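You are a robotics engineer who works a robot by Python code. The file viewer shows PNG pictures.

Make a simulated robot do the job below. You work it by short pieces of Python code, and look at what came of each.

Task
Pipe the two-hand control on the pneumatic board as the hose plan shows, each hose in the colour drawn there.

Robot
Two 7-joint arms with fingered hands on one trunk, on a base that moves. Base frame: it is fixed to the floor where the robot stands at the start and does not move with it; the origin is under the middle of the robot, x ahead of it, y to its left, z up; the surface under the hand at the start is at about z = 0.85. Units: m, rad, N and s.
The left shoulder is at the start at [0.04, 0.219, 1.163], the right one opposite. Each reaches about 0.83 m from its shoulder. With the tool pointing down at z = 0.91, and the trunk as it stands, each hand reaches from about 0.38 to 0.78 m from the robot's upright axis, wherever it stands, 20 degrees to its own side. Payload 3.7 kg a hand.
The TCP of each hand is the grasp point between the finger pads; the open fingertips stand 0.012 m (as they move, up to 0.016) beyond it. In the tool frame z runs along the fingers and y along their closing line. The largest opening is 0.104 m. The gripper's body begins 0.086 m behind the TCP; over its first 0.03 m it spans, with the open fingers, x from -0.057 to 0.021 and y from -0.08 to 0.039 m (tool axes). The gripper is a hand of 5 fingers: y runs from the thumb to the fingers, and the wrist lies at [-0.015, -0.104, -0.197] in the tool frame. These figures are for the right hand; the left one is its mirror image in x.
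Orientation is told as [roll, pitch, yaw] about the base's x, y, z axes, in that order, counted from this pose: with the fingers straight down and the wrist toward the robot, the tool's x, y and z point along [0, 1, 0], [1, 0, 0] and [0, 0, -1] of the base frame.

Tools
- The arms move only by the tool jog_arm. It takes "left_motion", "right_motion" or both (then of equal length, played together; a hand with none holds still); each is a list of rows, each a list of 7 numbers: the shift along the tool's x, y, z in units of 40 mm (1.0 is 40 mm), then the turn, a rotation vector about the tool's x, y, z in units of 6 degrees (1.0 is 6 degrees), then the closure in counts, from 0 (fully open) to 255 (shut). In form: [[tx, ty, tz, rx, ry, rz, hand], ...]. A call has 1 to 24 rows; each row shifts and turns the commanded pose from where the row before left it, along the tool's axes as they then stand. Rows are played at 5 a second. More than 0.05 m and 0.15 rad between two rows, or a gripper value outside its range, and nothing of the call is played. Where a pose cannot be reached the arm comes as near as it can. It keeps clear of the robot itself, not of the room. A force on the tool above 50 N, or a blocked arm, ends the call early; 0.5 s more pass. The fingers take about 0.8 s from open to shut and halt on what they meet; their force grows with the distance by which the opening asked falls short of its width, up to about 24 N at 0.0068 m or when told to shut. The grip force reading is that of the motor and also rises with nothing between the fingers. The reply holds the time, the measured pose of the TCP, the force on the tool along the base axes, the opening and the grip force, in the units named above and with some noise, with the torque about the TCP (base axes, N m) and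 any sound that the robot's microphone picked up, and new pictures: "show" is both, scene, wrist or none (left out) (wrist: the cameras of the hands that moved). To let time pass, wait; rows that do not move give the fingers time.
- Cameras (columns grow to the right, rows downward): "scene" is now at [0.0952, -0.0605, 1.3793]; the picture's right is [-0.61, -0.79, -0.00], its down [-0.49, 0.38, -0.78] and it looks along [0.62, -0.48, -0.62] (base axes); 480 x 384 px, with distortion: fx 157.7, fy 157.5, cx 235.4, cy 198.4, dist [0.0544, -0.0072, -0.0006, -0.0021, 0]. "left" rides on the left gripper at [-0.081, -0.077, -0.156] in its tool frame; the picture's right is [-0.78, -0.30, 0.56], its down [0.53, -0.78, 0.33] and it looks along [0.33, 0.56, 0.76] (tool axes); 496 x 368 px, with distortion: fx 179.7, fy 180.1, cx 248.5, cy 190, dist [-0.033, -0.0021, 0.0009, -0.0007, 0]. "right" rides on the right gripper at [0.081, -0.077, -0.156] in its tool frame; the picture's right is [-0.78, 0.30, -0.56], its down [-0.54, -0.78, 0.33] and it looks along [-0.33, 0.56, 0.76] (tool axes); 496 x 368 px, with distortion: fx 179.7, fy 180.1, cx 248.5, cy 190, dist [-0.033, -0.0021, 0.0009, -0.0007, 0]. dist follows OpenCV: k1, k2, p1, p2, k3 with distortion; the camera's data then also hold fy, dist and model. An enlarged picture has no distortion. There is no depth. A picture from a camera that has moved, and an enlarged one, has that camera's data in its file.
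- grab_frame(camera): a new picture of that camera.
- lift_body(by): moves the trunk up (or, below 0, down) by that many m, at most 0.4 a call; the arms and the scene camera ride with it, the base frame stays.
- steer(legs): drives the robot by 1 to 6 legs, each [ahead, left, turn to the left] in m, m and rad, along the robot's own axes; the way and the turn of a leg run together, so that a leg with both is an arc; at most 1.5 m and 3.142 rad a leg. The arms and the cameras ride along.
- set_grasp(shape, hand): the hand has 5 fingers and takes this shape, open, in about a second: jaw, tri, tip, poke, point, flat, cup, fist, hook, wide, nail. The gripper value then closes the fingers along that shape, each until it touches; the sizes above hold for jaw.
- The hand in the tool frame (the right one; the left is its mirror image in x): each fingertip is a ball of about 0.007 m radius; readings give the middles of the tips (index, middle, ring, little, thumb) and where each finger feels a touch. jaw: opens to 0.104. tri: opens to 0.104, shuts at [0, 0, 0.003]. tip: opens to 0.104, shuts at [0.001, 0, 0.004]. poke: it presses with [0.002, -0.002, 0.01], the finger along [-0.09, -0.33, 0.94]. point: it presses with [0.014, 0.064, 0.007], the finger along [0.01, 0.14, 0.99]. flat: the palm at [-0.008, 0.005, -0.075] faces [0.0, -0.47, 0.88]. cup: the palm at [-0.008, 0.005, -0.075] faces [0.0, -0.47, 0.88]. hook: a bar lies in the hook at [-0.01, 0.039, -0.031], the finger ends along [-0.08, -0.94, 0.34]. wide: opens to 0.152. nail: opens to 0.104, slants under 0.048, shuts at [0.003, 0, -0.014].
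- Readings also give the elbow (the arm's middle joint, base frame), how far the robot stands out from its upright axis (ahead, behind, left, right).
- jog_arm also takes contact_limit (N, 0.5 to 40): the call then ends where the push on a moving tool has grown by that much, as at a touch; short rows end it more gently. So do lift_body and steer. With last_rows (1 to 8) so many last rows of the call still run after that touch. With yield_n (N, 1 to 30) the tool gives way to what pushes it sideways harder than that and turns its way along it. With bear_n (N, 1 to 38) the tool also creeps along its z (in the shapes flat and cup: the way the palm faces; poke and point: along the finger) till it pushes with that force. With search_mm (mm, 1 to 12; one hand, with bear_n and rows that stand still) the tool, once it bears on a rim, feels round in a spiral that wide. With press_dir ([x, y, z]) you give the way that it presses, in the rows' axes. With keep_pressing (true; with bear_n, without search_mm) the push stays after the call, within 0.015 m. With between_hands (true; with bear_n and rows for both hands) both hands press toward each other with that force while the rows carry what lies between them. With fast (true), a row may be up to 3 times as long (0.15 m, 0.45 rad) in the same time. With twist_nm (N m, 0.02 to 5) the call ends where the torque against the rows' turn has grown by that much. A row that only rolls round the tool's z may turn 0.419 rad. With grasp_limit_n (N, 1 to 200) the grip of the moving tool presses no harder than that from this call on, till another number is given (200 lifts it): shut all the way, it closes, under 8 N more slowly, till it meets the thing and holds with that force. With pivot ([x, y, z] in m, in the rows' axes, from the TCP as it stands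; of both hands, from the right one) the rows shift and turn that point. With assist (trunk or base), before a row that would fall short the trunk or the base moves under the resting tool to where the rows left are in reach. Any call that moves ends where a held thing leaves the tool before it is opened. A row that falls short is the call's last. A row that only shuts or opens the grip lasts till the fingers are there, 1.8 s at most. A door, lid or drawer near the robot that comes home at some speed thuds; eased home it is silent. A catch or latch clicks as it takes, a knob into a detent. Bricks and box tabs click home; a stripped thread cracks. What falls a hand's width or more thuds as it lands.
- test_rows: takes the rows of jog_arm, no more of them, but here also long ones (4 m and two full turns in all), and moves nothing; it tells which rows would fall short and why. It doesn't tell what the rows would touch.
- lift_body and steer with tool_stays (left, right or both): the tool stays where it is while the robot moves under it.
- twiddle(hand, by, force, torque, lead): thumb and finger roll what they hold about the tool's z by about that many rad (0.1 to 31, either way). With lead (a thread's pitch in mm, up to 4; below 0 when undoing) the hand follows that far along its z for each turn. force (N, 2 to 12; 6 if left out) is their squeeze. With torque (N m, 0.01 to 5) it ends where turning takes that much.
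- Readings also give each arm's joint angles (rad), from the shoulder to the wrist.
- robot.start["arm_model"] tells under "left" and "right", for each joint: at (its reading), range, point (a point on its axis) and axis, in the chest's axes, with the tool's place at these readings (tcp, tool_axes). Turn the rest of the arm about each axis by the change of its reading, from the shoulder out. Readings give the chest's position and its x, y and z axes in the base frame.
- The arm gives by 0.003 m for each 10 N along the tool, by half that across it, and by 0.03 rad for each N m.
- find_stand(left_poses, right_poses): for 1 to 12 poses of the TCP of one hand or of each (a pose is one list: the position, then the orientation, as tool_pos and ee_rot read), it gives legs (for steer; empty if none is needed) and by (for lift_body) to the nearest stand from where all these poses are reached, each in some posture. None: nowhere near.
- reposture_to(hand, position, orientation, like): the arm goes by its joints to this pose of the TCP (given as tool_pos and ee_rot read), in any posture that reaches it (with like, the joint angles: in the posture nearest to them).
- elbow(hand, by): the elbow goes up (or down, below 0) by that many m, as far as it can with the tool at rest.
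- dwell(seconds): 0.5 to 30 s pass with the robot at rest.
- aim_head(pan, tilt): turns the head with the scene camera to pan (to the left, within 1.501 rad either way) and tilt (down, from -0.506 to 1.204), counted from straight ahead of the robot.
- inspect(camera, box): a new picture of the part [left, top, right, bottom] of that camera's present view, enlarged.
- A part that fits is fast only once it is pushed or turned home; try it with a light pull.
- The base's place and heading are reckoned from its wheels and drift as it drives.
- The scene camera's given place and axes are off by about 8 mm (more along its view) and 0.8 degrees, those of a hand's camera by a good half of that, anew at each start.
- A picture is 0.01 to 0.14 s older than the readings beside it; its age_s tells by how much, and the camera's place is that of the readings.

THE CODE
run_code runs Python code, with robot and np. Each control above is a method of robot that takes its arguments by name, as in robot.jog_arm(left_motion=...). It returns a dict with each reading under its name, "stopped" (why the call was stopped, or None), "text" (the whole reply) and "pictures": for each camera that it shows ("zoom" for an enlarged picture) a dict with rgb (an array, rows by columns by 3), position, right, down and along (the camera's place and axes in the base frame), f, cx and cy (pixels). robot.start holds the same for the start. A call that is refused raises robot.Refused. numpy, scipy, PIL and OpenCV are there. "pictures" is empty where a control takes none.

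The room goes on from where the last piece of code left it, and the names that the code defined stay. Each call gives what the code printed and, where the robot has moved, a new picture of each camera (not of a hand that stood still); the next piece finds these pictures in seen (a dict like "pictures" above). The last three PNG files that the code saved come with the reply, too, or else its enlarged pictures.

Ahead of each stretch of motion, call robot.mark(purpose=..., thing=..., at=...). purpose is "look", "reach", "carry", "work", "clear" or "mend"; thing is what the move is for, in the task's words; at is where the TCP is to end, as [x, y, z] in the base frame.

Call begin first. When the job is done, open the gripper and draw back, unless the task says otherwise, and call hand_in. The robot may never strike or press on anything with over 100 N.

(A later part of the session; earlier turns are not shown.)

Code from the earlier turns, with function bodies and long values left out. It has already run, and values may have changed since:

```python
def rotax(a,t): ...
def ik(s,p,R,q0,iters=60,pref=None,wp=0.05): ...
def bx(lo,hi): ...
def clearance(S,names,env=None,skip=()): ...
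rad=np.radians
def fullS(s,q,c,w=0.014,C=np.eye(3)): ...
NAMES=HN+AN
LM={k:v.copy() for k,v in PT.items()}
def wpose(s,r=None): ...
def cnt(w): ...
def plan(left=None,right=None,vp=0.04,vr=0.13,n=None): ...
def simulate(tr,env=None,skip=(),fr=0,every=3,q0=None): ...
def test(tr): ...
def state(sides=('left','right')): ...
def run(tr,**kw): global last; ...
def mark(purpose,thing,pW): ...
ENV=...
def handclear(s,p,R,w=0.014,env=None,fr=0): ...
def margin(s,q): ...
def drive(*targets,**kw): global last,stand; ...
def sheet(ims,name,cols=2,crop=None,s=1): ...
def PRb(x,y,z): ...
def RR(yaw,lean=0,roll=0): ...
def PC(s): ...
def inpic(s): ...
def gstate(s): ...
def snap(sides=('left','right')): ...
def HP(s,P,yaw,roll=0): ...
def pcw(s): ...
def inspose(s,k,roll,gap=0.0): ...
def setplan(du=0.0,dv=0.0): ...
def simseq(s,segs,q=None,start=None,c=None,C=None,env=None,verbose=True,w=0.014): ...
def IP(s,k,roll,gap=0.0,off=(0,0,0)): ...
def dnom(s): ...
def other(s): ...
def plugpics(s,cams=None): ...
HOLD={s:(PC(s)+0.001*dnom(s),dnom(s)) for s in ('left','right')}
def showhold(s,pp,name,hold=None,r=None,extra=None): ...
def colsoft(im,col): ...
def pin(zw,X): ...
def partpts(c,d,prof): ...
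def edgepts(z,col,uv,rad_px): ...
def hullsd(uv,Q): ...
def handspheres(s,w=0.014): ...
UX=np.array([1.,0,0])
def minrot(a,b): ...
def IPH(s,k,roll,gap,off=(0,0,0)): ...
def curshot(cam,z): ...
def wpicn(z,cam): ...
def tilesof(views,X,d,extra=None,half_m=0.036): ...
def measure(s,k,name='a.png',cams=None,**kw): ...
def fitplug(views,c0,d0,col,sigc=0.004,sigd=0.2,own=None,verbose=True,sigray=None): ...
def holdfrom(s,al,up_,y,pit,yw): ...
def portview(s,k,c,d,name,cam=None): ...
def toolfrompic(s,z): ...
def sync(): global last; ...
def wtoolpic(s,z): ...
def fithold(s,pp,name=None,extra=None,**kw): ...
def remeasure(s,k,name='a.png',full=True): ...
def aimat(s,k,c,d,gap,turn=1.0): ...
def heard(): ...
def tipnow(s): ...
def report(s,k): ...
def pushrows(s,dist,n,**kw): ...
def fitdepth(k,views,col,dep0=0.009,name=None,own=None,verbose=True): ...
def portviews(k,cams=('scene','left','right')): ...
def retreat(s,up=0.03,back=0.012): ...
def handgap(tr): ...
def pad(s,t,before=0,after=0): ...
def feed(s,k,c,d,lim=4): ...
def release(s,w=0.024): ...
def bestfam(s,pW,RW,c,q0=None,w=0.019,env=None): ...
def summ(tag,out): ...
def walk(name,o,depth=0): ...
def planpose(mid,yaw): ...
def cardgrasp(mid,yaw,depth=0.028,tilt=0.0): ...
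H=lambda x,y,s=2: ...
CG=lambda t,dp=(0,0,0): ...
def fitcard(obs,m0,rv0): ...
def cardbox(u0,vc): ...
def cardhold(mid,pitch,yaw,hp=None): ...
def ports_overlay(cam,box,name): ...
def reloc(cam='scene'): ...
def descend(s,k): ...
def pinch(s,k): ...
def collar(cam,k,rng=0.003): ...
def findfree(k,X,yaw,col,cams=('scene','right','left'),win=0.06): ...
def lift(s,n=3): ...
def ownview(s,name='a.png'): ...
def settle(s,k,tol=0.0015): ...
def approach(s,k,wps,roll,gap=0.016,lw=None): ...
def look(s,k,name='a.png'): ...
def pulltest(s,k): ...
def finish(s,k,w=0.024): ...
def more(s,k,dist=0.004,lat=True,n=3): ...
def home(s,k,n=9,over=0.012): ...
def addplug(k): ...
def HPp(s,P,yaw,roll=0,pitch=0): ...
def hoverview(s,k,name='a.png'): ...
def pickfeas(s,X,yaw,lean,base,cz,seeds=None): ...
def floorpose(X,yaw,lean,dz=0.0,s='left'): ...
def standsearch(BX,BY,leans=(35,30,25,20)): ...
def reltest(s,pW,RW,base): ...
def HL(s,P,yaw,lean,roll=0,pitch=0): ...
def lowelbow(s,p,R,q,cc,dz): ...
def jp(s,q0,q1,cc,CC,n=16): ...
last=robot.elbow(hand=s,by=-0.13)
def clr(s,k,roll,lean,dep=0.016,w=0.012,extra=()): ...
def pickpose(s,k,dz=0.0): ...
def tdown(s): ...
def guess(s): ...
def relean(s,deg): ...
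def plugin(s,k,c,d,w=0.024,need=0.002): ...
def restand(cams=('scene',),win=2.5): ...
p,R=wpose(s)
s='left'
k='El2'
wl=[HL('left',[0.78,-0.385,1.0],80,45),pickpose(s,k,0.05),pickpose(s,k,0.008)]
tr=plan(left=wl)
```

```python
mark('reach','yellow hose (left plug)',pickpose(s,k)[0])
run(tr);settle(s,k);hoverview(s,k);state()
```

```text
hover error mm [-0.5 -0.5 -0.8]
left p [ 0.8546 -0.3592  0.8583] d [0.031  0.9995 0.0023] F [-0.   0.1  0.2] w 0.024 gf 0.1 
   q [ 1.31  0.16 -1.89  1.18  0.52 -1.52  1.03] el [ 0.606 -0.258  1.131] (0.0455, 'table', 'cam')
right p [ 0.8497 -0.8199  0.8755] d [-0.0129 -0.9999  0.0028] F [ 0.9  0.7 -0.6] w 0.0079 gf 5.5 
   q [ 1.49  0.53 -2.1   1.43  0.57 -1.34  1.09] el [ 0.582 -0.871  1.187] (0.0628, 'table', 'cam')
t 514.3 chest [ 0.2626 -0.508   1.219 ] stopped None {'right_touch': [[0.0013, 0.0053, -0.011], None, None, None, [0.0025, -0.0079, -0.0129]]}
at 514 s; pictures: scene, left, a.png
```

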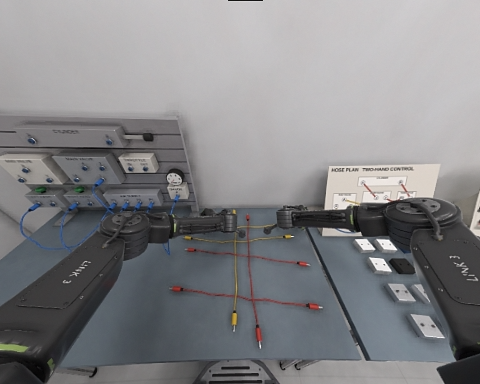

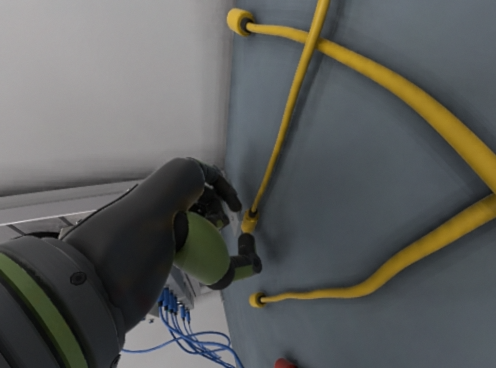

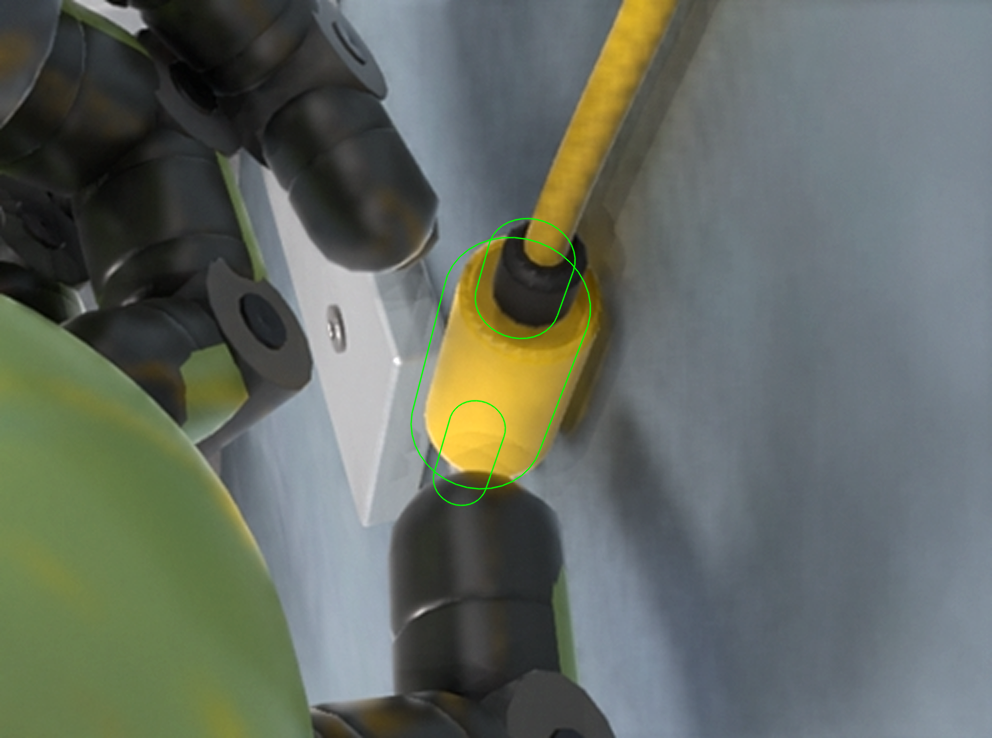

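```python
descend(s,k);pinch(s,k)
mark('carry','yellow hose',pcw(s)+[0,0,0.016]);lift(s,2);guess(s);ownview(s)
```

```text
STOPPED stopped in row 4 (left hand): the force on the tool changed by as much as was asked; the commanded pose now lies on the row's line, as far along as the tool got
z of pinch 0.8574818373709271 F [-0.2  0.3  0.8]
517.0 left gf 10.2 w 0.0111 tips [-0.0025, 0.0107, -0.0151] [-0.0021, -0.0146, -0.0163] touch [[-0.0044, 0.0054, -0.01], None, None, None, [-0.0027, -0.0081, -0.0134]]
517.9 left gf 5.8 w 0.0096 tips [-0.0041, 0.0115, -0.0141] [-0.0021, -0.0146, -0.0163] touch [[-0.0027, 0.0056, -0.013], None, None, None, [-0.0023, -0.0064, -0.0159]]
at 518 s; pictures: scene, left, a.png
```

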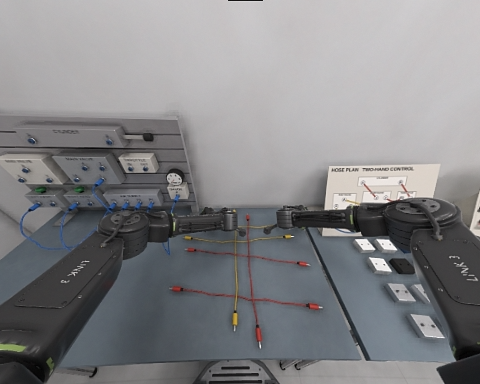

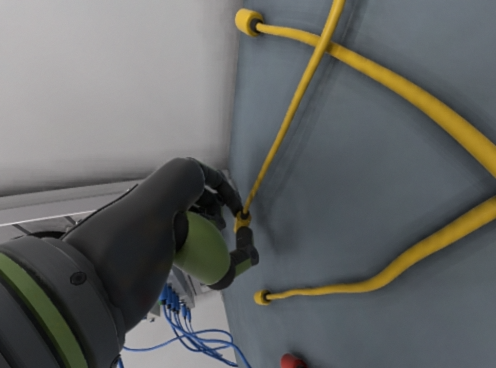

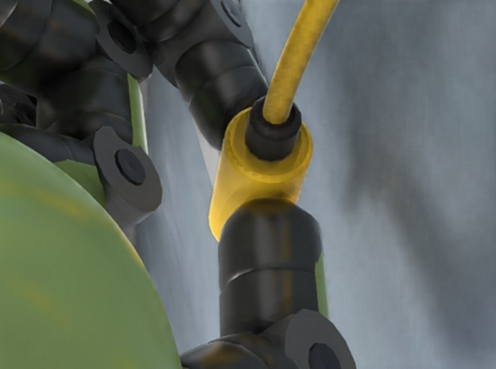

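```python
sync();print(pcw('left'),pcw('right'))
wl=[HP('left',[0.835,-0.375,0.93],82),HP('left',[0.77,-0.375,1.05],60),HP('left',[0.68,-0.37,1.14],30,-10)]
wr=[HP('right',[0.83,-0.79,0.93],-82),HP('right',[0.77,-0.72,1.05],-60),HP('right',[0.68,-0.62,1.14],-30,-10)]
tr=plan(left=wl,right=wr);simulate(tr,every=3);handgap(tr)
def hosegap(tr):
    D=[]
    for (a,Ra,_),(b,Rb,_) in zip(tr['left'],tr['right']):
        ta=a+Ra@(HOLD['left'][0]-0.022*HOLD['left'][1]);tb=b+Rb@(HOLD['right'][0]-0.022*HOLD['right'][1]);D.append(np.linalg.norm(ta-tb))
    print('tail distance',np.round(D,3))
hosegap(tr)
print('seq')
simseq('left',[wl,('drive',0.02,0.508),[HP('left',[0.74,0.20,1.08],10,-22),IPH('left','L2',-25,0.016)],[IPH('left','L2',-25,-0.015)]])
simseq('right',[wr,('drive',0.02,0.508),[HP('right',[0.72,-0.01,1.13],-10,-15)],[HP('right',[0.76,0.15,1.14],0,-15),IPH('right','aX',-15,0.016)],[IPH('right','aX',-15,-0.015)]])
```

```text
[ 0.8541 -0.3721  0.8729] [ 0.8491 -0.8088  0.8833]
  left 0 [ 1.34  0.19 -1.87  1.26  0.53 -1.56  1.  ] el [ 0.61 -0.25  1.14] e 0.0 (0.0301, 'table', 'itip')
  left 3 [ 1.53  0.39 -1.84  1.75  0.55 -1.63  0.92] el [ 0.6  -0.18  1.2 ] e 0.0 (0.0783, 'gauge', 'lPIP')
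  left 6 [ 1.72  0.59 -1.77  2.13  0.66 -1.58  0.72] el [ 0.58 -0.13  1.25] e 0.0 (0.121, 'gauge', 'lPIP')
  left 9 [ 1.88  0.76 -1.68  2.35  0.92 -1.45  0.42] el [ 0.54 -0.08  1.29] e 0.0 (0.1758, 'gauge', 'rPIP')
  left 11 [ 1.94  0.82 -1.63  2.4   1.06 -1.4   0.28] el [ 0.52 -0.07  1.3 ] e 0.0 (0.2001, 'gauge', 'rPIP')
left worst (0.0301, 'table', 'itip', 0)
  right 0 [ 1.53  0.56 -2.11  1.51  0.56 -1.34  1.08] el [ 0.58 -0.88  1.2 ] e 0.0 (0.0397, 'table', 'itip')
  right 3 [ 1.74  0.7  -2.11  1.92  0.55 -1.38  0.95] el [ 0.55 -0.92  1.25] e 0.0 (0.1116, 'parked', 'itip')
  right 6 [ 1.94  0.76 -2.05  2.2   0.67 -1.35  0.77] el [ 0.53 -0.93  1.3 ] e 0.0 (0.1983, 'parked', 'itip')
  right 9 [ 2.11  0.72 -1.93  2.35  0.95 -1.29  0.53] el [ 0.52 -0.92  1.34] e 0.0 (0.2594, 'table', 'itip')
  right 11 [ 2.18  0.69 -1.87  2.37  1.09 -1.25  0.43] el [ 0.51 -0.91  1.36] e 0.0 (0.2809, 'table', 'itip')
right worst (0.0397, 'table', 'itip', 0)
arm gap (0.066, 'cam', 'cam', 0)
tail distance [0.391 0.379 0.363 0.347 0.331 0.316 0.299 0.281 0.264 0.247 0.234 0.229]
seq
  left n12 [ 1.94  0.82 -1.63  2.4   1.06 -1.4   0.28] el [ 0.52 -0.07  1.3 ] min|q6| 1.40 lim 0.12 dq 0.17 e 0.000 (0.0301, 'table', 'itip') (0.0665, 'table', 'cam')
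  drive -> [0.28 0.   1.22] (0.1263, 'wall', 'elbow')
  left n9 [ 1.67  0.93 -1.86  1.79  1.35 -0.77 -1.01] el [0.53 0.46 1.23] min|q6| 0.77 lim 0.12 dq 0.20 e 0.000 (0.0209, 'reL1', 'tIP') (0.0662, 'fitaX', 'flange')
  left n3 [ 1.66  0.86 -1.85  1.65  1.44 -0.76 -1.12] el [0.55 0.45 1.23] min|q6| 0.76 lim 0.71 dq 0.05 e 0.000 (0.0062, 'fitL2', 'ttip') (0.0353, 'fitaX', 'flange')
  right n12 [ 2.18  0.69 -1.87  2.37  1.09 -1.25  0.43] el [ 0.51 -0.91  1.36] min|q6| 1.25 lim 0.15 dq 0.14 e 0.000 (0.0397, 'table', 'itip') (0.0752, 'table', 'cam')
  drive -> [0.28 0.   1.22] (0.1381, 'rem1', 'iDIP')
  right n5 [ 2.1   0.44 -1.84  2.15  1.14 -1.05  0.16] el [ 0.58 -0.34  1.36] min|q6| 1.05 lim 0.17 dq 0.08 e 0.000 (0.1127, 'rem1', 'itip') (0.1935, 'rem1', 'flange')
  right n10 [ 1.8  -0.37 -1.73  0.85  1.52 -0.9  -0.62] el [ 0.6  -0.09  1.28] min|q6| 0.89 lim 0.03 dq 0.21 e 0.000 (0.0366, 'fitaX', 'ttip') (0.0803, 'and', 'flange')
  right n3 [ 1.72 -0.38 -1.62  0.61  1.5  -0.93 -0.82] el [ 0.61 -0.08  1.26] min|q6| 0.90 lim 0.02 dq 0.09 e 0.044 (-0.0193, 'and', 'lPIP') (0.0314, 'and', 'flange')
at 518 s; pictures: none, as the robot has not moved
```

```python
print([ (k,v) for k,v in last.items() if 'stand' in k or 'out' in k or 'ahead' in k]);print(last['text'][-900:])
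for r in (-25,-15,-5,5,15): print(r,clr('right','aX',r,45),clr('right','aY',r,45,extra=('aX',)))
def feas(s,k,roll,base,cz=1.22,lean=45,dep=0.015):
    p,R=HL(s,LM[k]+UX*(dep-0.026-0.0025),0,lean,roll);C=rotax([0,0,1],rad(base[2]));c=np.array([base[0],base[1],cz])
    seed=np.array([1.8,0.3,-1.75,1.5,1.4,-0.9,-0.4])
    q,e=ik(s,C.T@(p-c),C.T@R,seed,200);S,Ps=fullS(s,q,c,0.014,C)
    return np.round(q,2),round(e,4),round(margin(s,q),2),np.round(Ps[3],2),clearance(S[20:],NAMES[20:])
for base in [(0.28,0.0,0),(0.30,0.03,0),(0.28,0.0,12),(0.28,0.0,20),(0.27,0.02,25)]:
    print(base)
    for r in (-15,-5,5): print('  R aX',r,feas('right','aX',r,base))
    print('  L L2',feas('left','L2',-25,base))
```

```text
[("left joints allow a turn about the tool's z of", [1.571, -0.873]), ('stands out', [0.651, 0.3, 0.325, 0.444])]
6021, -1.0193, 0.8754]
right_ee_rot: [-0.785, -0.006, -0.252]
right_contact_force: [0.3, 0.2, 0.0]
right_torque: [-0.02, 0.0, 0.01]
right_grip_width: 0.0079
right_gripper_force: 6.0
right_shape: nail
right_fingertips: [[0.0032, 0.0113, -0.0134], [-0.0077, -0.002, -0.0571], [-0.0247, -0.0053, -0.065], [-0.0366, -0.005, -0.0702], [0.002, -0.0136, -0.0149]]
right_touch: [[0.0007, 0.0045, -0.0112], -, -, -, [0.0007, -0.0091, -0.0128]]
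right_joint angles: [1.492, 0.529, -2.105, 1.429, 0.569, -1.337, 1.089]
right_elbow: [0.3278, -1.003, 1.1863]
left joints allow a turn about the tool's z of: [1.571, -0.873]
trunk travel left (down, up): [-0.457, 0.015]
robot x, y, heading: [0.1041, -0.5717, -0.244]
stands out: [0.651, 0.3, 0.325, 0.444]
chest position: [0.1072, -0.5763, 1.2191]
chest axes: [[0.9703, -0.2417, -0.0036], [0.2417, 0.9704, 0.0008], [0.0033, -0.0017, 1.0]]
head pan, tilt: [0.0, 0.7]
-25 (0.0113, 'and', 'lDIP') (0.0005, 'fitaA', 'lPIP')
-15 (0.0113, 'and', 'lDIP') (0.0029, 'fitaA', 'lPIP')
-5 (0.0106, 'and', 'lPIP') (0.0075, 'fitaA', 'rPIP')
5 (0.0106, 'and', 'lPIP') (0.0105, 'and', 'lPIP')
15 (0.0106, 'and', 'lPIP') (0.0105, 'and', 'lPIP')
(0.28, 0.0, 0)
  R aX -15 (array([ 1.7 , -0.38, -1.64,  0.73,  1.31, -0.89, -0.65]), np.float64(0.0163), np.float64(0.02), array([ 0.6 , -0.08,  1.26]), (0.0508, 'and', 'flange'))
  R aX -5 (array([ 1.72, -0.28, -1.7 ,  0.92,  1.29, -0.72, -0.45]), np.float64(0.0), np.float64(0.12), array([ 0.62, -0.11,  1.26]), (0.0579, 'and', 'flange'))
  R aX 5 (array([ 1.68, -0.19, -1.7 ,  1.05,  1.13, -0.58, -0.24]), np.float64(0.0), np.float64(0.21), array([ 0.63, -0.14,  1.25]), (0.0565, 'fitaA', 'flange'))
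  L L2 (array([ 1.7 ,  0.87, -1.96,  1.71,  1.26, -0.64, -0.96]), np.float64(0.0), np.float64(0.61), array([0.54, 0.45, 1.24]), (0.0466, 'fitaX', 'flange'))
(0.3, 0.03, 0)
  R aX -15 (array([ 1.79, -0.25, -1.74,  1.04,  1.31, -0.87, -0.45]), np.float64(0.0), np.float64(0.15), array([ 0.64, -0.09,  1.28]), (0.0591, 'and', 'flange'))
  R aX -5 (array([ 1.75, -0.15, -1.73,  1.17,  1.19, -0.74, -0.27]), np.float64(0.0), np.float64(0.25), array([ 0.65, -0.12,  1.27]), (0.0579, 'and', 'flange'))
  R aX 5 (array([ 1.7 , -0.06, -1.7 ,  1.28,  1.  , -0.62, -0.08]), np.float64(0.0), np.float64(0.34), array([ 0.65, -0.15,  1.26]), (0.0565, 'fitaA', 'flange'))
  L L2 (array([ 1.72,  0.84, -1.97,  1.81,  1.13, -0.67, -0.77]), np.float64(0.0), np.float64(0.59), array([0.56, 0.47, 1.24]), (0.0466, 'fitaX', 'flange'))
(0.28, 0.0, 12)
  R aX -15 (array([ 1.79, -0.08, -1.79,  1.08,  1.27, -0.9 , -0.36]), np.float64(0.0), np.float64(0.32), array([ 0.66, -0.1 ,  1.29]), (0.0591, 'and', 'flange'))
  R aX -5 (array([ 1.76,  0.02, -1.77,  1.22,  1.13, -0.77, -0.18]), np.float64(0.0), np.float64(0.42), array([ 0.67, -0.13,  1.28]), (0.0579, 'and', 'flange'))
  R aX 5 (array([ 1.71,  0.11, -1.74,  1.32,  0.94, -0.66,  0.03]), np.float64(0.0), np.float64(0.51), array([ 0.67, -0.15,  1.26]), (0.0565, 'fitaA', 'flange'))
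  L L2 (array([ 1.63,  0.55, -1.87,  1.48,  1.42, -0.64, -1.15]), np.float64(0.0), np.float64(0.7), array([0.52, 0.43, 1.23]), (0.0466, 'fitaX', 'flange'))
(0.28, 0.0, 20)
  R aX -15 (array([ 1.83,  0.12, -1.83,  1.27,  1.21, -0.94, -0.22]), np.float64(0.0), np.float64(0.53), array([ 0.69, -0.1 ,  1.3 ]), (0.0591, 'and', 'flange'))
  R aX -5 (array([ 1.79,  0.22, -1.81,  1.39,  1.05, -0.82, -0.04]), np.float64(0.0), np.float64(0.62), array([ 0.7 , -0.13,  1.29]), (0.0579, 'and', 'flange'))
  R aX 5 (array([ 1.74,  0.31, -1.77,  1.49,  0.85, -0.73,  0.16]), np.float64(0.0), np.float64(0.71), array([ 0.7 , -0.16,  1.27]), (0.0565, 'fitaA', 'flange'))
  L L2 (array([ 1.59,  0.34, -1.81,  1.31,  1.52, -0.66, -1.31]), np.float64(0.0), np.float64(0.74), array([0.5 , 0.41, 1.22]), (0.0466, 'fitaX', 'flange'))
(0.27, 0.02, 25)
  R aX -15 (array([ 1.85,  0.31, -1.85,  1.42,  1.17, -0.95, -0.17]), np.float64(0.0), np.float64(0.71), array([ 0.7 , -0.11,  1.3 ]), (0.0591, 'and', 'flange'))
  R aX -5 (array([ 1.81,  0.41, -1.83,  1.52,  1.01, -0.84, -0.  ]), np.float64(0.0), np.float64(0.74), array([ 0.71, -0.13,  1.29]), (0.0579, 'and', 'flange'))
  R aX 5 (array([ 1.74,  0.49, -1.77,  1.61,  0.81, -0.75,  0.18]), np.float64(0.0), np.float64(0.79), array([ 0.71, -0.16,  1.27]), (0.0565, 'fitaA', 'flange'))
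  L L2 (array([ 1.55,  0.14, -1.77,  1.14,  1.58, -0.69, -1.41]), np.float64(0.0), np.float64(0.54), array([0.49, 0.39, 1.21]), (0.0466, 'fitaX', 'flange'))
at 518 s; pictures: none, as the robot has not moved
```

```python
wl=[HP('left',[0.835,-0.375,0.93],82),HP('left',[0.77,-0.375,1.05],58),HP('left',[0.70,-0.385,1.14],22,-10)]
wr=[HP('right',[0.83,-0.79,0.93],-82),HP('right',[0.77,-0.72,1.05],-60),HP('right',[0.675,-0.61,1.15],-30,-8)]
tr=plan(left=wl,right=wr);simulate(tr,every=0);handgap(tr);hosegap(tr)
mark('carry','yellow hose to LEFT HAND 2 and AND X',LM['L2']-UX*0.04)
run(tr,grasp_limit_n=12);gstate('left');gstate('right')
```

```text
left worst (0.0314, 'table', 'itip', 0)
right worst (0.04, 'table', 'itip', 0)
arm gap (0.067, 'cam', 'cam', 0)
tail distance [0.391 0.379 0.362 0.346 0.33  0.315 0.294 0.272 0.25  0.23  0.214 0.207]
521.0 left gf 5.8 w 0.0082 tips [-0.003, 0.0113, -0.0133] [-0.0024, -0.0145, -0.0147] touch [[-0.0014, 0.0063, -0.0113], None, None, None, [-0.0013, -0.0079, -0.0133]]
521.0 right gf 5.6 w 0.008 tips [0.0033, 0.0096, -0.0132] [0.002, -0.0136, -0.0149] touch [[0.0014, 0.0052, -0.0107], None, None, None, [0.0005, -0.0079, -0.0127]]
at 521 s; pictures: scene, right, left
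```

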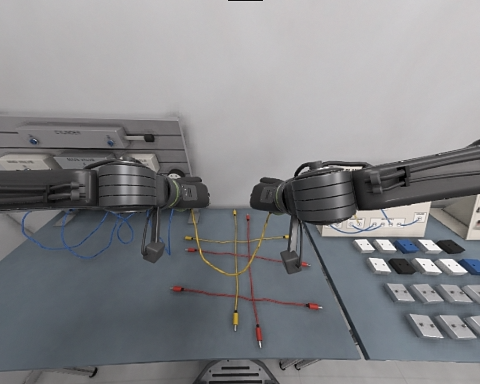

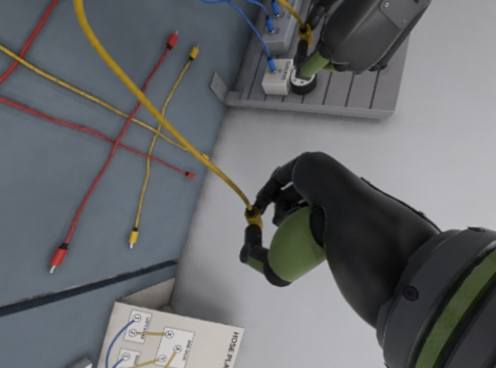

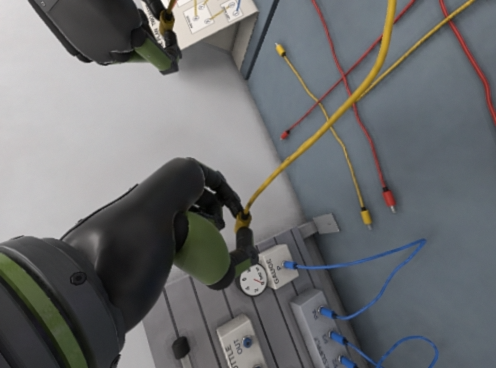

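```python
drive((0.28,-0.005,rad(12)));sync();gstate('left');gstate('right');restand(cams=('scene','left','right'));state();print(pcw('left'),pcw('right'))
```

```text
legs [[0.071 0.496 0.212]]
at [ 0.2817 -0.0005  1.2212] 0.2180209931751545 None
524.4 left gf 5.5 w 0.0082 tips [-0.003, 0.0113, -0.0133] [-0.0024, -0.0145, -0.0147] touch [[-0.001, 0.0064, -0.0111], None, None, None, [-0.0016, -0.0085, -0.0133]]
524.4 right gf 5.5 w 0.0084 tips [0.0033, 0.0096, -0.0132] [0.002, -0.0136, -0.0149] touch [[0.0013, 0.0055, -0.0113], None, None, None, [0.0025, -0.0077, -0.013]]
scene 10 ['aA', 'aX', 'aY', 'm14', 'L2', 'R2', 'cA', 'm4', 'm2', 'cB']
left 7 ['cA', 'm2', 'm4', 'm14', 'aX', 'R2', 'L2']
right 7 ['R2', 'aX', 'L2', 'tI', 'aA', 'aY', 'cB']
stand [ 0.28  -0.01   1.221] new obs 24
left p [0.6916 0.2112 1.133 ] d [ 0.826   0.5636 -0.0008] F [-1.1  1.1  0.3] w 0.0082 gf 5.5 
   q [ 1.93  0.83 -1.65  2.32  1.06 -1.24  0.11] el [0.435 0.476 1.3  ] (0.0887, 'wall', 'elbow')
right p [ 0.7167 -0.0244  1.1418] d [ 0.9528 -0.3036  0.0024] F [ 0.   0.  -0.3] w 0.0084 gf 5.5 
   q [ 2.16  0.68 -1.82  2.37  1.08 -1.27  0.46] el [ 0.615 -0.349  1.361] (0.2187, 'rem1', 'flange')
t 524.4 chest [ 0.2798 -0.0098  1.2212] stopped None {'left_touch': [[-0.001, 0.0064, -0.0111], None, None, None, [-0.0016, -0.0085, -0.0133]], 'right_touch': [[0.0013, 0.0055, -0.0113], None, None, None, [0.0025, -0.0077, -0.013]]}
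[0.6827 0.2047 1.1412] [ 0.7063 -0.0209  1.15  ]
at 525 s; pictures: scene, right, left, 1889_zoom.png, 1890_zoom.png, 1891_zoom.png
```

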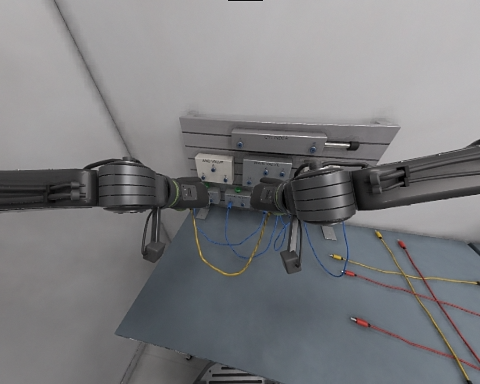

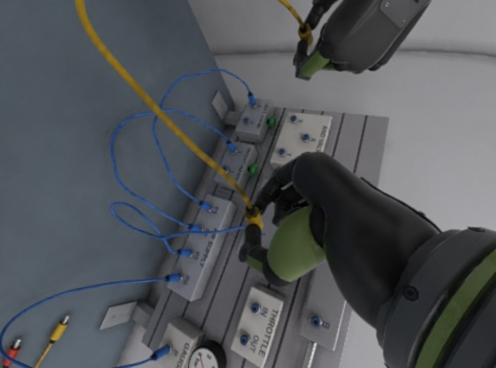

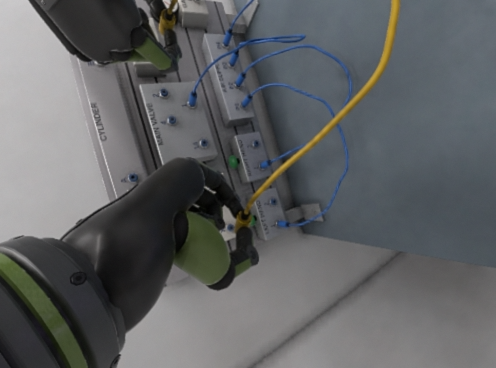

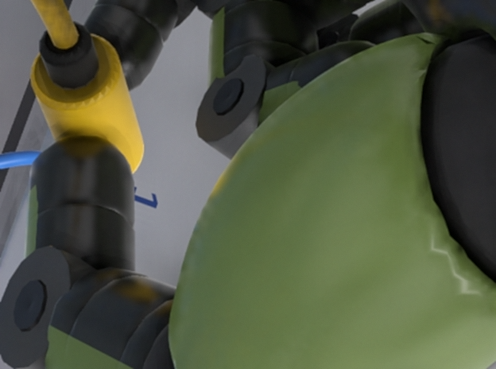

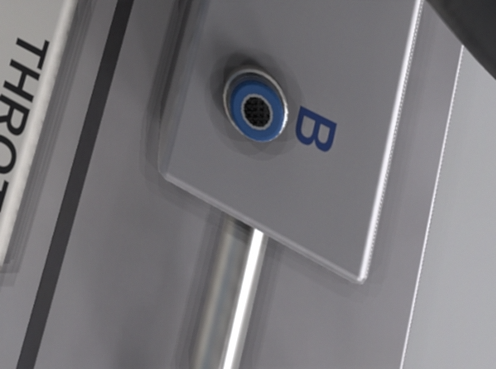

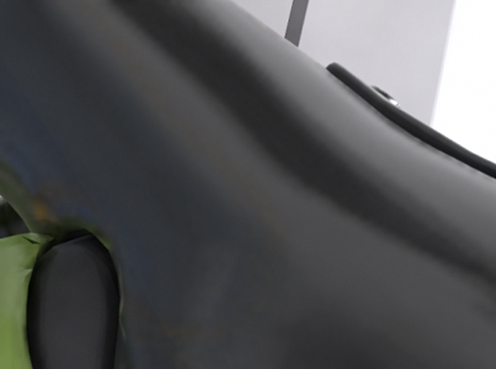

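```python
for s_ in ('left','right'):
    c_,d_=fithold(s_,plugpics(s_),s_[0]+'_hold.png')
s='left';k='L2'
tr=approach(s,k,[HP('left',[0.75,0.215,1.06],12,-22)],-25,lw=[HP('right',[0.735,0.04,1.12],0,-5)]);hosegap(tr);test(tr)
```

```text
fit sd mm [0.4  0.23 0.23] deg [0.3 0.2] offs [ 0.  -0.1  0.1  0.7 -0.6  0.  -0.1 -0.  -0. ] inl [217, 167, 3] [384, 399, 37]
left hold: along 1.1 up -2.7 y -0.5 mm; pitch up 2.6, toward fingers -2.5 deg tip [0.7037 0.2217 1.1397] dir [0.8041 0.5925 0.0499]
  fit sd mm [0.35 0.19 0.2 ] deg [0.2 0.1] offs [ 0.1  0.   0.2  0.3 -0.4 -0.   0.   0.   0. ] inl [231, 229, 0] [375, 469, 19]
right hold: along -1.8 up -0.7 y 0.3 mm; pitch up 4.0, toward fingers -1.9 deg tip [ 0.7288 -0.0294  1.151 ] dir [ 0.9421 -0.3266  0.0752]
left worst (0.0247, 'reL1', 'tIP', 9)
right worst (0.1082, 'rem1', 'tIP', 9)
arm gap (0.077, 'palm2', 'iPIP', 4)
tail distance [0.206 0.205 0.206 0.208 0.212 0.218 0.226 0.235 0.244 0.248]
every row is in reach
left fingertips at the last pose, as now bent (base frame): [[0.835, 0.001, 0.981], [0.813, 0.002, 1.024], [0.819, -0.006, 1.039], [0.823, -0.011, 1.05], [0.839, 0.023, 0.993]]
right fingertips at the last pose, as now bent (base frame): [[0.703, -0.136, 1.118], [0.678, -0.138, 1.159], [0.684, -0.141, 1.176], [0.689, -0.142, 1.188], [0.697, -0.159, 1.122]]
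at 525 s; pictures: scene, l_hold.png, r_hold.png
```

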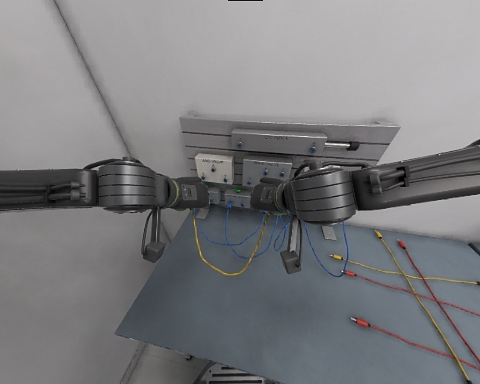

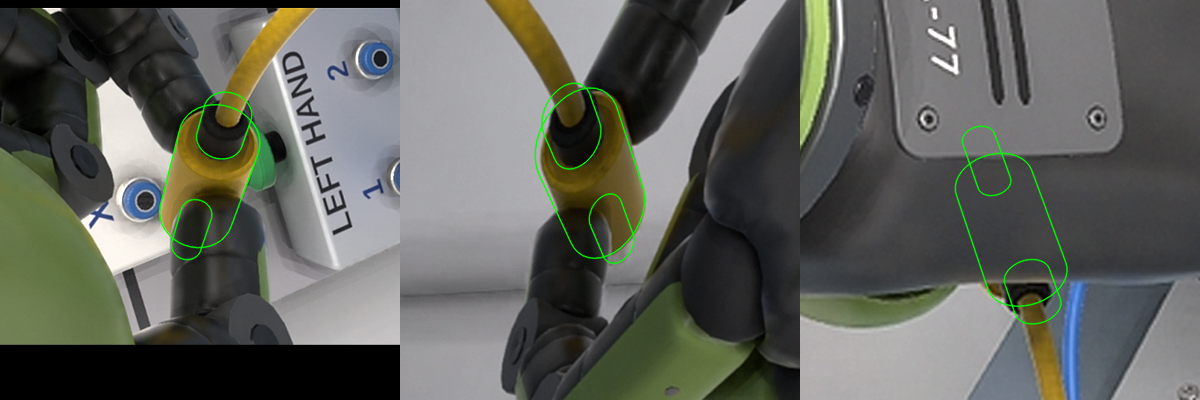

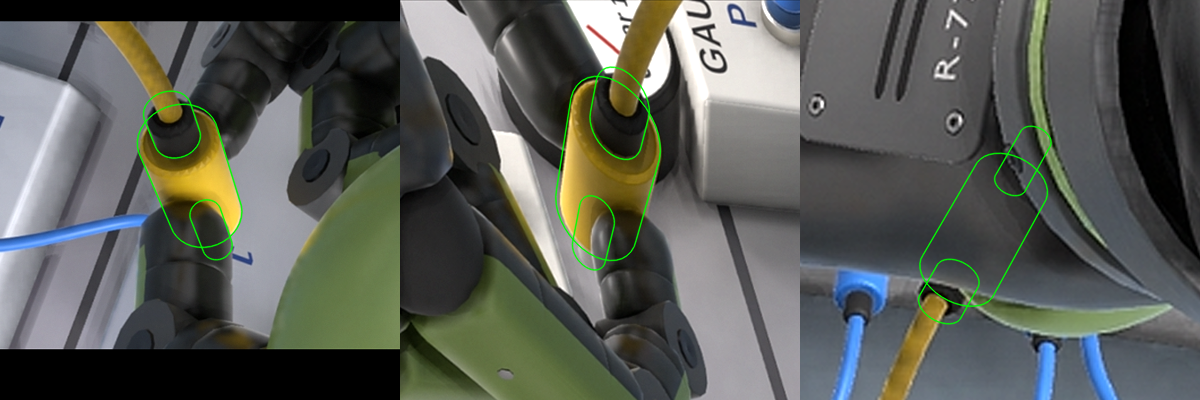

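```python
mark('carry','yellow hose to LEFT HAND 2',IPH(s,k,-25,0.016)[0])
run(tr);c_,d_=look(s,k);state()
```

```text
scene 6 ['aA', 'aX', 'aY', 'cA', 'm4', 'cB']
left 4 ['m2', 'm4', 'm14', 'aX']
right 3 ['R2', 'm2', 'm4']
  fit sd mm [0.8  0.34 0.44] deg [0.3 0.5] offs [-0.   0.   0.1] inl [212] [391]
left hold: along 3.6 up -3.2 y 0.5 mm; pitch up 3.3, toward fingers -4.6 deg tip [0.8612 0.2257 0.9847] dir [0.9992 0.0243 0.0305]
port - tip (mm) [14.  -0.3  0.4] tilt deg [1.4 1.7]
collar left L2 score 0.55 offset mm [0.3 0.2]
port - tip [14.   0.   0.6]
left p [0.8424 0.2269 0.9789] d [ 0.9982 -0.0229 -0.0549] F [ 0.7 -0.5 -0.3] w 0.0083 gf 5.3 
   q [ 1.62  0.62 -1.83  1.58  1.44 -0.71 -1.18] el [0.499 0.438 1.231] (0.0708, 'fitaX', 'flange')
right p [0.7455 0.038  1.1109] d [ 1.     -0.002   0.0024] F [0.5 0.6 0.5] w 0.0084 gf 5.5 
   q [ 2.    0.66 -1.85  2.24  0.92 -0.95  0.23] el [ 0.637 -0.338  1.326] (0.1716, 'rem1', 'flange')
t 527.2 chest [ 0.2795 -0.009   1.2226] stopped None {'left_touch': [[-0.002, 0.0065, -0.0124], None, None, None, [-0.0018, -0.0077, -0.0131]], 'right_touch': [[0.0024, 0.0054, -0.0109], None, None, None, [0.0006, -0.0083, -0.0127]]}
at 527 s; pictures: scene, right, left, a.png, b.png
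```

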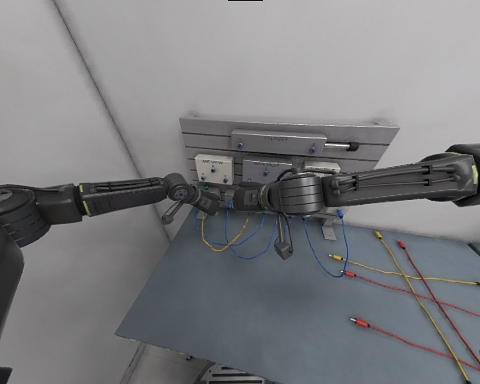

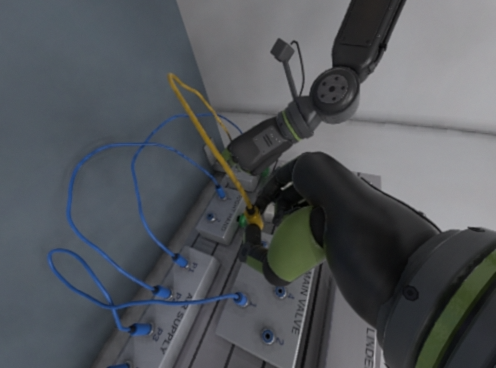

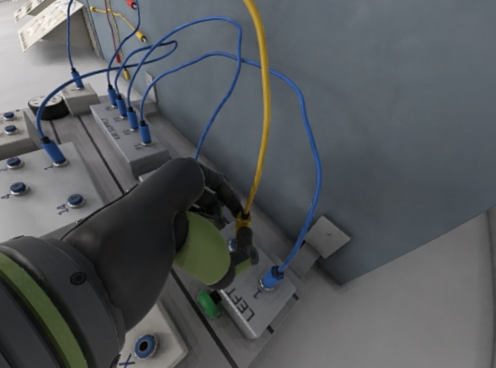

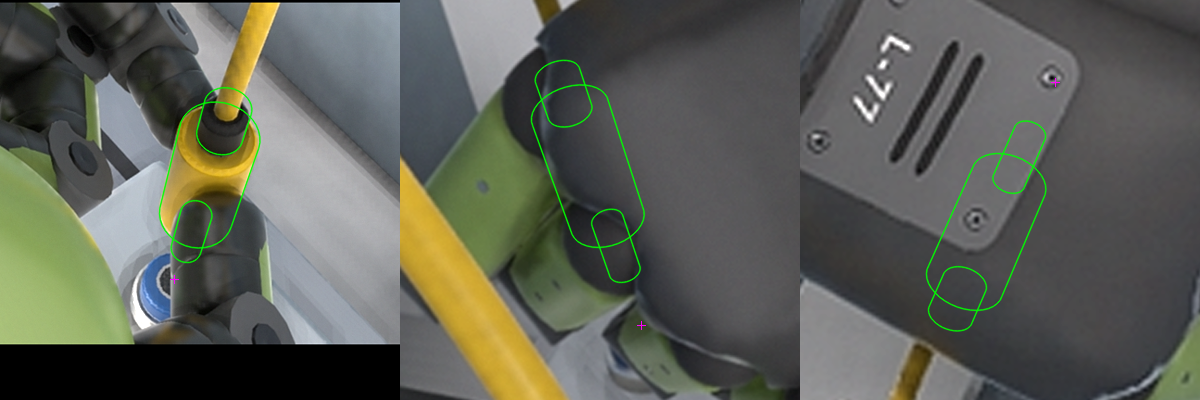

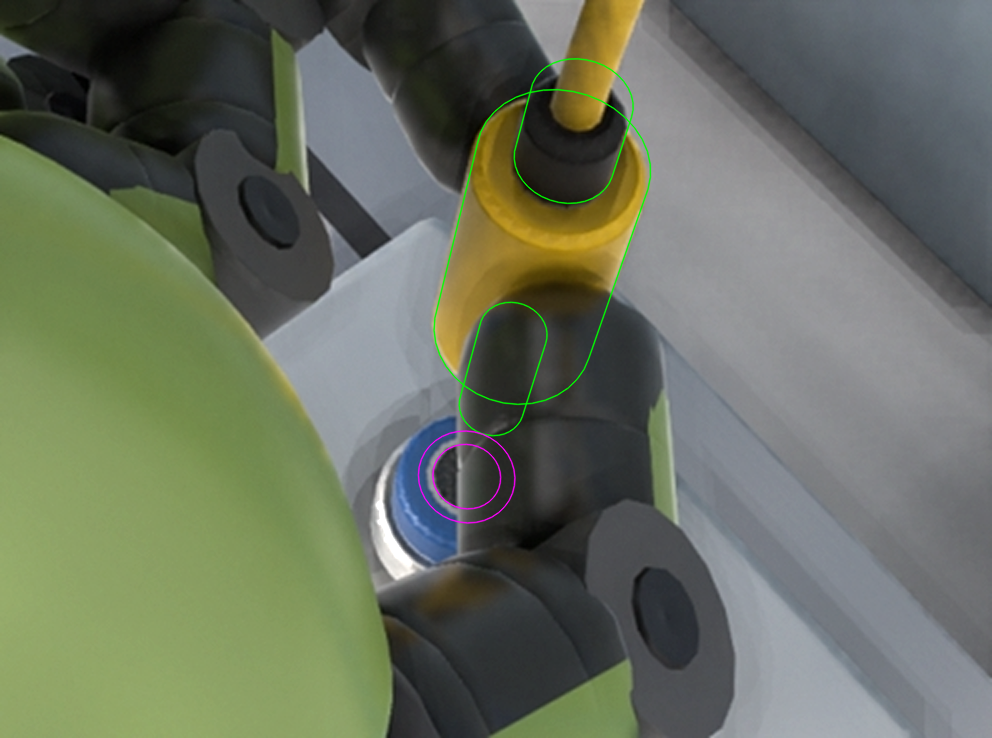

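```python
ok=plugin(s,k,c_-d_*0.001,d_,w=0.021);print(ok);ownview(s)
```

```text
clearance at home (0.0116, 'LH', 'lDIP')
STOPPED stopped in row 9 (left hand): the force on the tool changed by as much as was asked; the commanded pose now lies on the row's line, as far along as the tool got
t 529.8 depth 7.2 lat [-0.  -0.5] F [-2.   0.   0.6] gf 9.7 [] stopped in row 9 (left hand): the force on the tool changed by as much as was asked; the commanded pose now lies on the row's line, as far along as the tool got
t 532.0 depth 17.4 lat [-0.8 -1.2] F [-16.6   0.7   0.5] gf 23.6 ['heard: snap'] None
t 533.4 depth 15.1 lat [ 0.9 -2.1] F [ 1.6  0.5 -2.8] gf 23.2 [] None
t 534.1 depth 14.1 lat [1.1 0.3] F [ 6.5  1.1 -2.5] gf 23.7 [] None
535.2 left gf 0.1 w 0.022 tips [-0.0026, 0.0181, -0.0143] [-0.0012, -0.0186, -0.0145] touch [None, None, None, None, None]
True
at 535 s; pictures: scene, left, a.png
```

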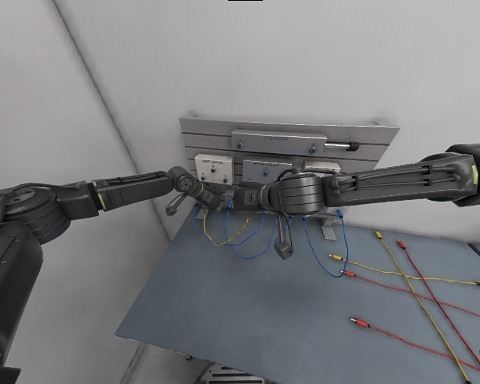

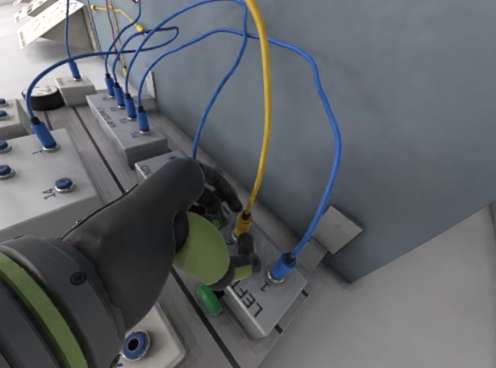

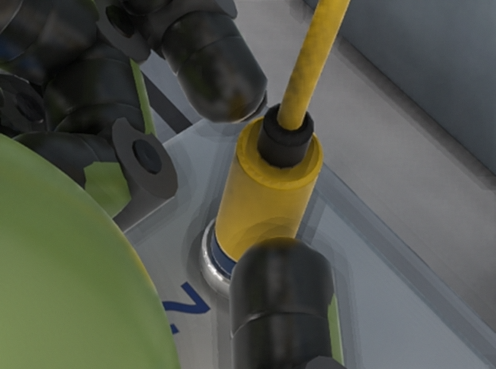

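```python
addplug('L2')
lw=[retreat('left'),HP('left',[0.765,0.29,1.07],0,-20),HP('left',[0.69,0.385,1.09],12,-20)]
s='right';k='aX'
tl=plan(left=lw,vp=0.03,vr=0.11)['left']
trr=plan(right=[HP('right',[0.76,0.15,1.115],0,-5),IPH(s,k,-5,0.016)],vp=0.03,vr=0.11)['right']
print(len(tl),len(trr))
lag=4;N=max(len(tl),len(trr)+lag)
tr={'left':pad('left',tl,0,N-len(tl)),'right':pad('right',trr,lag,N-len(trr)-lag)}
simulate(tr,every=3);handgap(tr);test(tr)
```

```text
12 10
  left 0 [ 1.61  0.55 -1.77  1.43  1.57 -0.78 -1.33] el [0.52 0.42 1.23] e 0.0 (0.0063, 'plL2', 'ttip')
  left 3 [ 1.69  0.75 -1.76  1.68  1.54 -0.79 -1.24] el [0.47 0.46 1.25] e 0.0 (0.0445, 'reL2', 'itip')
  left 6 [ 1.75  1.02 -1.74  1.89  1.56 -0.79 -1.25] el [0.39 0.51 1.25] e 0.0 (0.0569, 'wall', 'elbow')
  left 9 [ 1.8   1.24 -1.74  2.02  1.54 -0.85 -1.21] el [0.33 0.53 1.25] e 0.0 (0.0363, 'wall', 'elbow')
  left 12 [ 1.82  1.33 -1.73  2.05  1.54 -0.88 -1.21] el [0.3  0.53 1.24] e 0.0 (0.0326, 'wall', 'elbow')
  left 13 [ 1.82  1.33 -1.73  2.05  1.54 -0.88 -1.21] el [0.3  0.53 1.24] e 0.0 (0.0326, 'wall', 'elbow')
left worst (0.0063, 'plL2', 'ttip', 0)
  right 0 [ 1.99  0.67 -1.85  2.24  0.92 -0.95  0.23] el [ 0.64 -0.34  1.33] e 0.0 (0.1077, 'rem1', 'tIP')
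  right 3 [ 1.99  0.67 -1.85  2.24  0.92 -0.95  0.23] el [ 0.64 -0.34  1.33] e 0.0 (0.1077, 'rem1', 'tIP')
  right 6 [ 1.95  0.46 -1.83  2.05  0.92 -0.95  0.26] el [ 0.66 -0.27  1.33] e 0.0 (0.1215, 'fitm14', 'ttip')
  right 9 [ 1.9   0.23 -1.82  1.73  1.01 -0.88  0.16] el [ 0.67 -0.2   1.32] e 0.0 (0.0837, 'fitaA', 'lPIP')
  right 12 [ 1.83  0.04 -1.81  1.31  1.22 -0.76 -0.12] el [ 0.66 -0.14  1.3 ] e 0.0 (0.0385, 'fitaX', 'itip')
  right 13 [ 1.81  0.01 -1.81  1.25  1.25 -0.75 -0.17] el [ 0.66 -0.13  1.29] e 0.0 (0.0323, 'fitaX', 'ttip')
right worst (0.0323, 'fitaX', 'ttip', 13)
arm gap (0.073, 'palm2', 'iPIP', 7)
every row is in reach
left fingertips at the last pose, as now bent (base frame): [[0.736, 0.183, 1.084], [0.717, 0.192, 1.123], [0.723, 0.188, 1.141], [0.727, 0.186, 1.152], [0.737, 0.217, 1.098]]
right fingertips at the last pose, as now bent (base frame): [[0.847, 0.043, 1.1], [0.824, 0.038, 1.142], [0.832, 0.036, 1.159], [0.838, 0.035, 1.17], [0.842, 0.019, 1.104]]
at 535 s; pictures: scene
```

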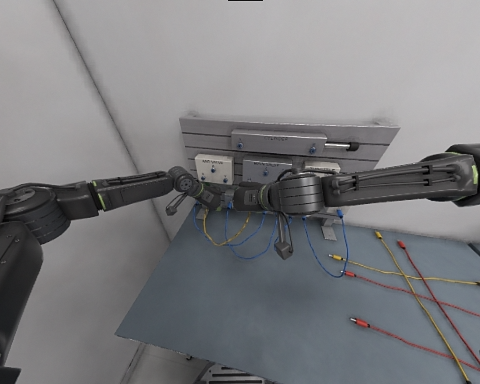

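```python
for P,yaw,roll in [([0.80,0.40,1.08],20,-20),([0.79,0.40,1.08],30,-25),([0.78,0.41,1.05],30,-30),([0.80,0.39,1.12],15,-25),([0.76,0.40,1.06],35,-30)]:
    lw=[retreat('left'),HP('left',[0.79,0.29,1.06],8,-22),HP('left',P,yaw,roll)]
    tl=plan(left=lw,vp=0.03,vr=0.11)['left'];lag=4;N=max(len(tl),len(trr)+lag)
    tr={'left':pad('left',tl,0,N-len(tl)),'right':pad('right',trr,lag,N-len(trr)-lag)}
    print(P,yaw,roll);simseq('left',[lw]);handgap(tr)
    handgap({'left':tl+[tl[-1]]*8,'right':pad('right',trr,len(tl)+8-len(trr)-2)+[IPH(s,k,-5,0.0)+(255,),IPH(s,k,-5,-0.016)+(255,)]})
```

```text
[0.8, 0.4, 1.08] 20 -20
  left n9 [ 1.78  1.01 -1.77  1.65  1.5  -0.81 -1.13] el [0.4  0.51 1.26] min|q6| 0.78 lim 0.71 dq 0.12 e 0.000 (0.007, 'plL2', 'itip') (0.0447, 'fitaX', 'flange')
arm gap (0.04, 'iPIP', 'iPIP', 13)
arm gap (0.04, 'iPIP', 'iPIP', 16)
[0.79, 0.4, 1.08] 30 -25
  left n9 [ 1.83  0.96 -1.82  1.72  1.27 -0.94 -0.79] el [0.41 0.5  1.27] min|q6| 0.78 lim 0.70 dq 0.12 e 0.000 (0.0072, 'plL2', 'itip') (0.0448, 'fitaX', 'flange')
arm gap (0.034, 'palm2', 'iPIP', 13)
arm gap (0.034, 'palm2', 'iPIP', 16)
[0.78, 0.41, 1.05] 30 -30
  left n9 [ 1.79  0.96 -1.86  1.74  1.19 -0.95 -0.77] el [0.41 0.5  1.26] min|q6| 0.78 lim 0.70 dq 0.12 e 0.000 (0.0074, 'plL2', 'itip') (0.045, 'fitaX', 'flange')
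arm gap (0.033, 'palm2', 'iPIP', 13)
arm gap (0.033, 'palm2', 'iPIP', 16)
[0.8, 0.39, 1.12] 15 -25
  left n9 [ 1.86  0.96 -1.75  1.63  1.57 -0.94 -1.24] el [0.4  0.5  1.28] min|q6| 0.78 lim 0.71 dq 0.12 e 0.000 (0.0072, 'plL2', 'itip') (0.0448, 'fitaX', 'flange')
arm gap (0.021, 'iPIP', 'iPIP', 13)
arm gap (0.021, 'iPIP', 'iPIP', 16)
[0.76, 0.4, 1.06] 35 -30
  left n10 [ 1.83  0.97 -1.86  1.83  1.13 -1.05 -0.61] el [0.4  0.5  1.27] min|q6| 0.78 lim 0.67 dq 0.12 e 0.000 (0.0071, 'plL2', 'itip') (0.0448, 'fitaX', 'flange')
arm gap (0.034, 'palm2', 'iPIP', 13)
arm gap (0.034, 'palm2', 'iPIP', 17)
at 535 s; pictures: none, as the robot has not moved
```

```python
lw=[retreat('left'),HP('left',[0.79,0.295,1.055],8,-22),HP('left',[0.795,0.41,1.055],20,-20)]
tl=plan(left=lw,vp=0.03,vr=0.11)['left'];lag=3;N=max(len(tl),len(trr)+lag)
tr={'left':pad('left',tl,0,N-len(tl)),'right':pad('right',trr,lag,N-len(trr)-lag)}
simulate(tr,every=0);handgap(tr)
mark('carry','yellow hose to AND X',IPH(s,k,-5,0.016)[0])
run(tr,grasp_limit_n=12);c_,d_=look(s,k);state()
```

```text
left worst (0.0064, 'plL2', 'ttip', 0)
right worst (0.0323, 'fitaX', 'ttip', 12)
arm gap (0.045, 'palm2', 'iPIP', 12)
scene 3 ['aY', 'm14', 'R2']
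left 4 ['m2', 'm4', 'm14', 'R2']
right 3 ['R2', 'aY', 'aA']
  fit sd mm [0.37 0.24 0.22] deg [0.3 0.2] offs [ 0.   0.   0.1 -0.5 -0.6  0.1 -0.5 -0.  -0.1] inl [229, 189, 22] [384, 413, 74]
right hold: along -2.0 up -0.5 y 0.0 mm; pitch up 4.7, toward fingers -1.4 deg tip [0.8579 0.2447 1.0999] dir [0.9999 0.0106 0.0132]
port - tip (mm) [17.2  0.8  0.1] tilt deg [0.6 0.8]
collar right aX score 0.57 offset mm [-0.  -0.2]
port - tip [17.2  0.8 -0.1]
left p [0.8038 0.4135 1.0474] d [ 0.9409  0.3385 -0.0007] F [-0.   0.5  1.5] w 0.0214 gf 0.1 
   q [ 1.72  1.04 -1.76  1.66  1.48 -0.76 -1.14] el [0.388 0.512 1.244] (0.0526, 'wall', 'elbow')
right p [0.8442 0.2455 1.0901] d [ 0.997   0.0285 -0.0715] F [-0.3  0.7 -0.2] w 0.0079 gf 5.0 
   q [ 1.81  0.02 -1.8   1.27  1.23 -0.76 -0.16] el [ 0.661 -0.132  1.294] (0.0812, 'and', 'flange')
t 539.0 chest [ 0.2776 -0.0067  1.2236] stopped None {'right_touch': [[0.0008, 0.0046, -0.011], None, None, None, [0.0006, -0.0075, -0.0132]]}
at 539 s; pictures: scene, right, left, a.png, b.png
```

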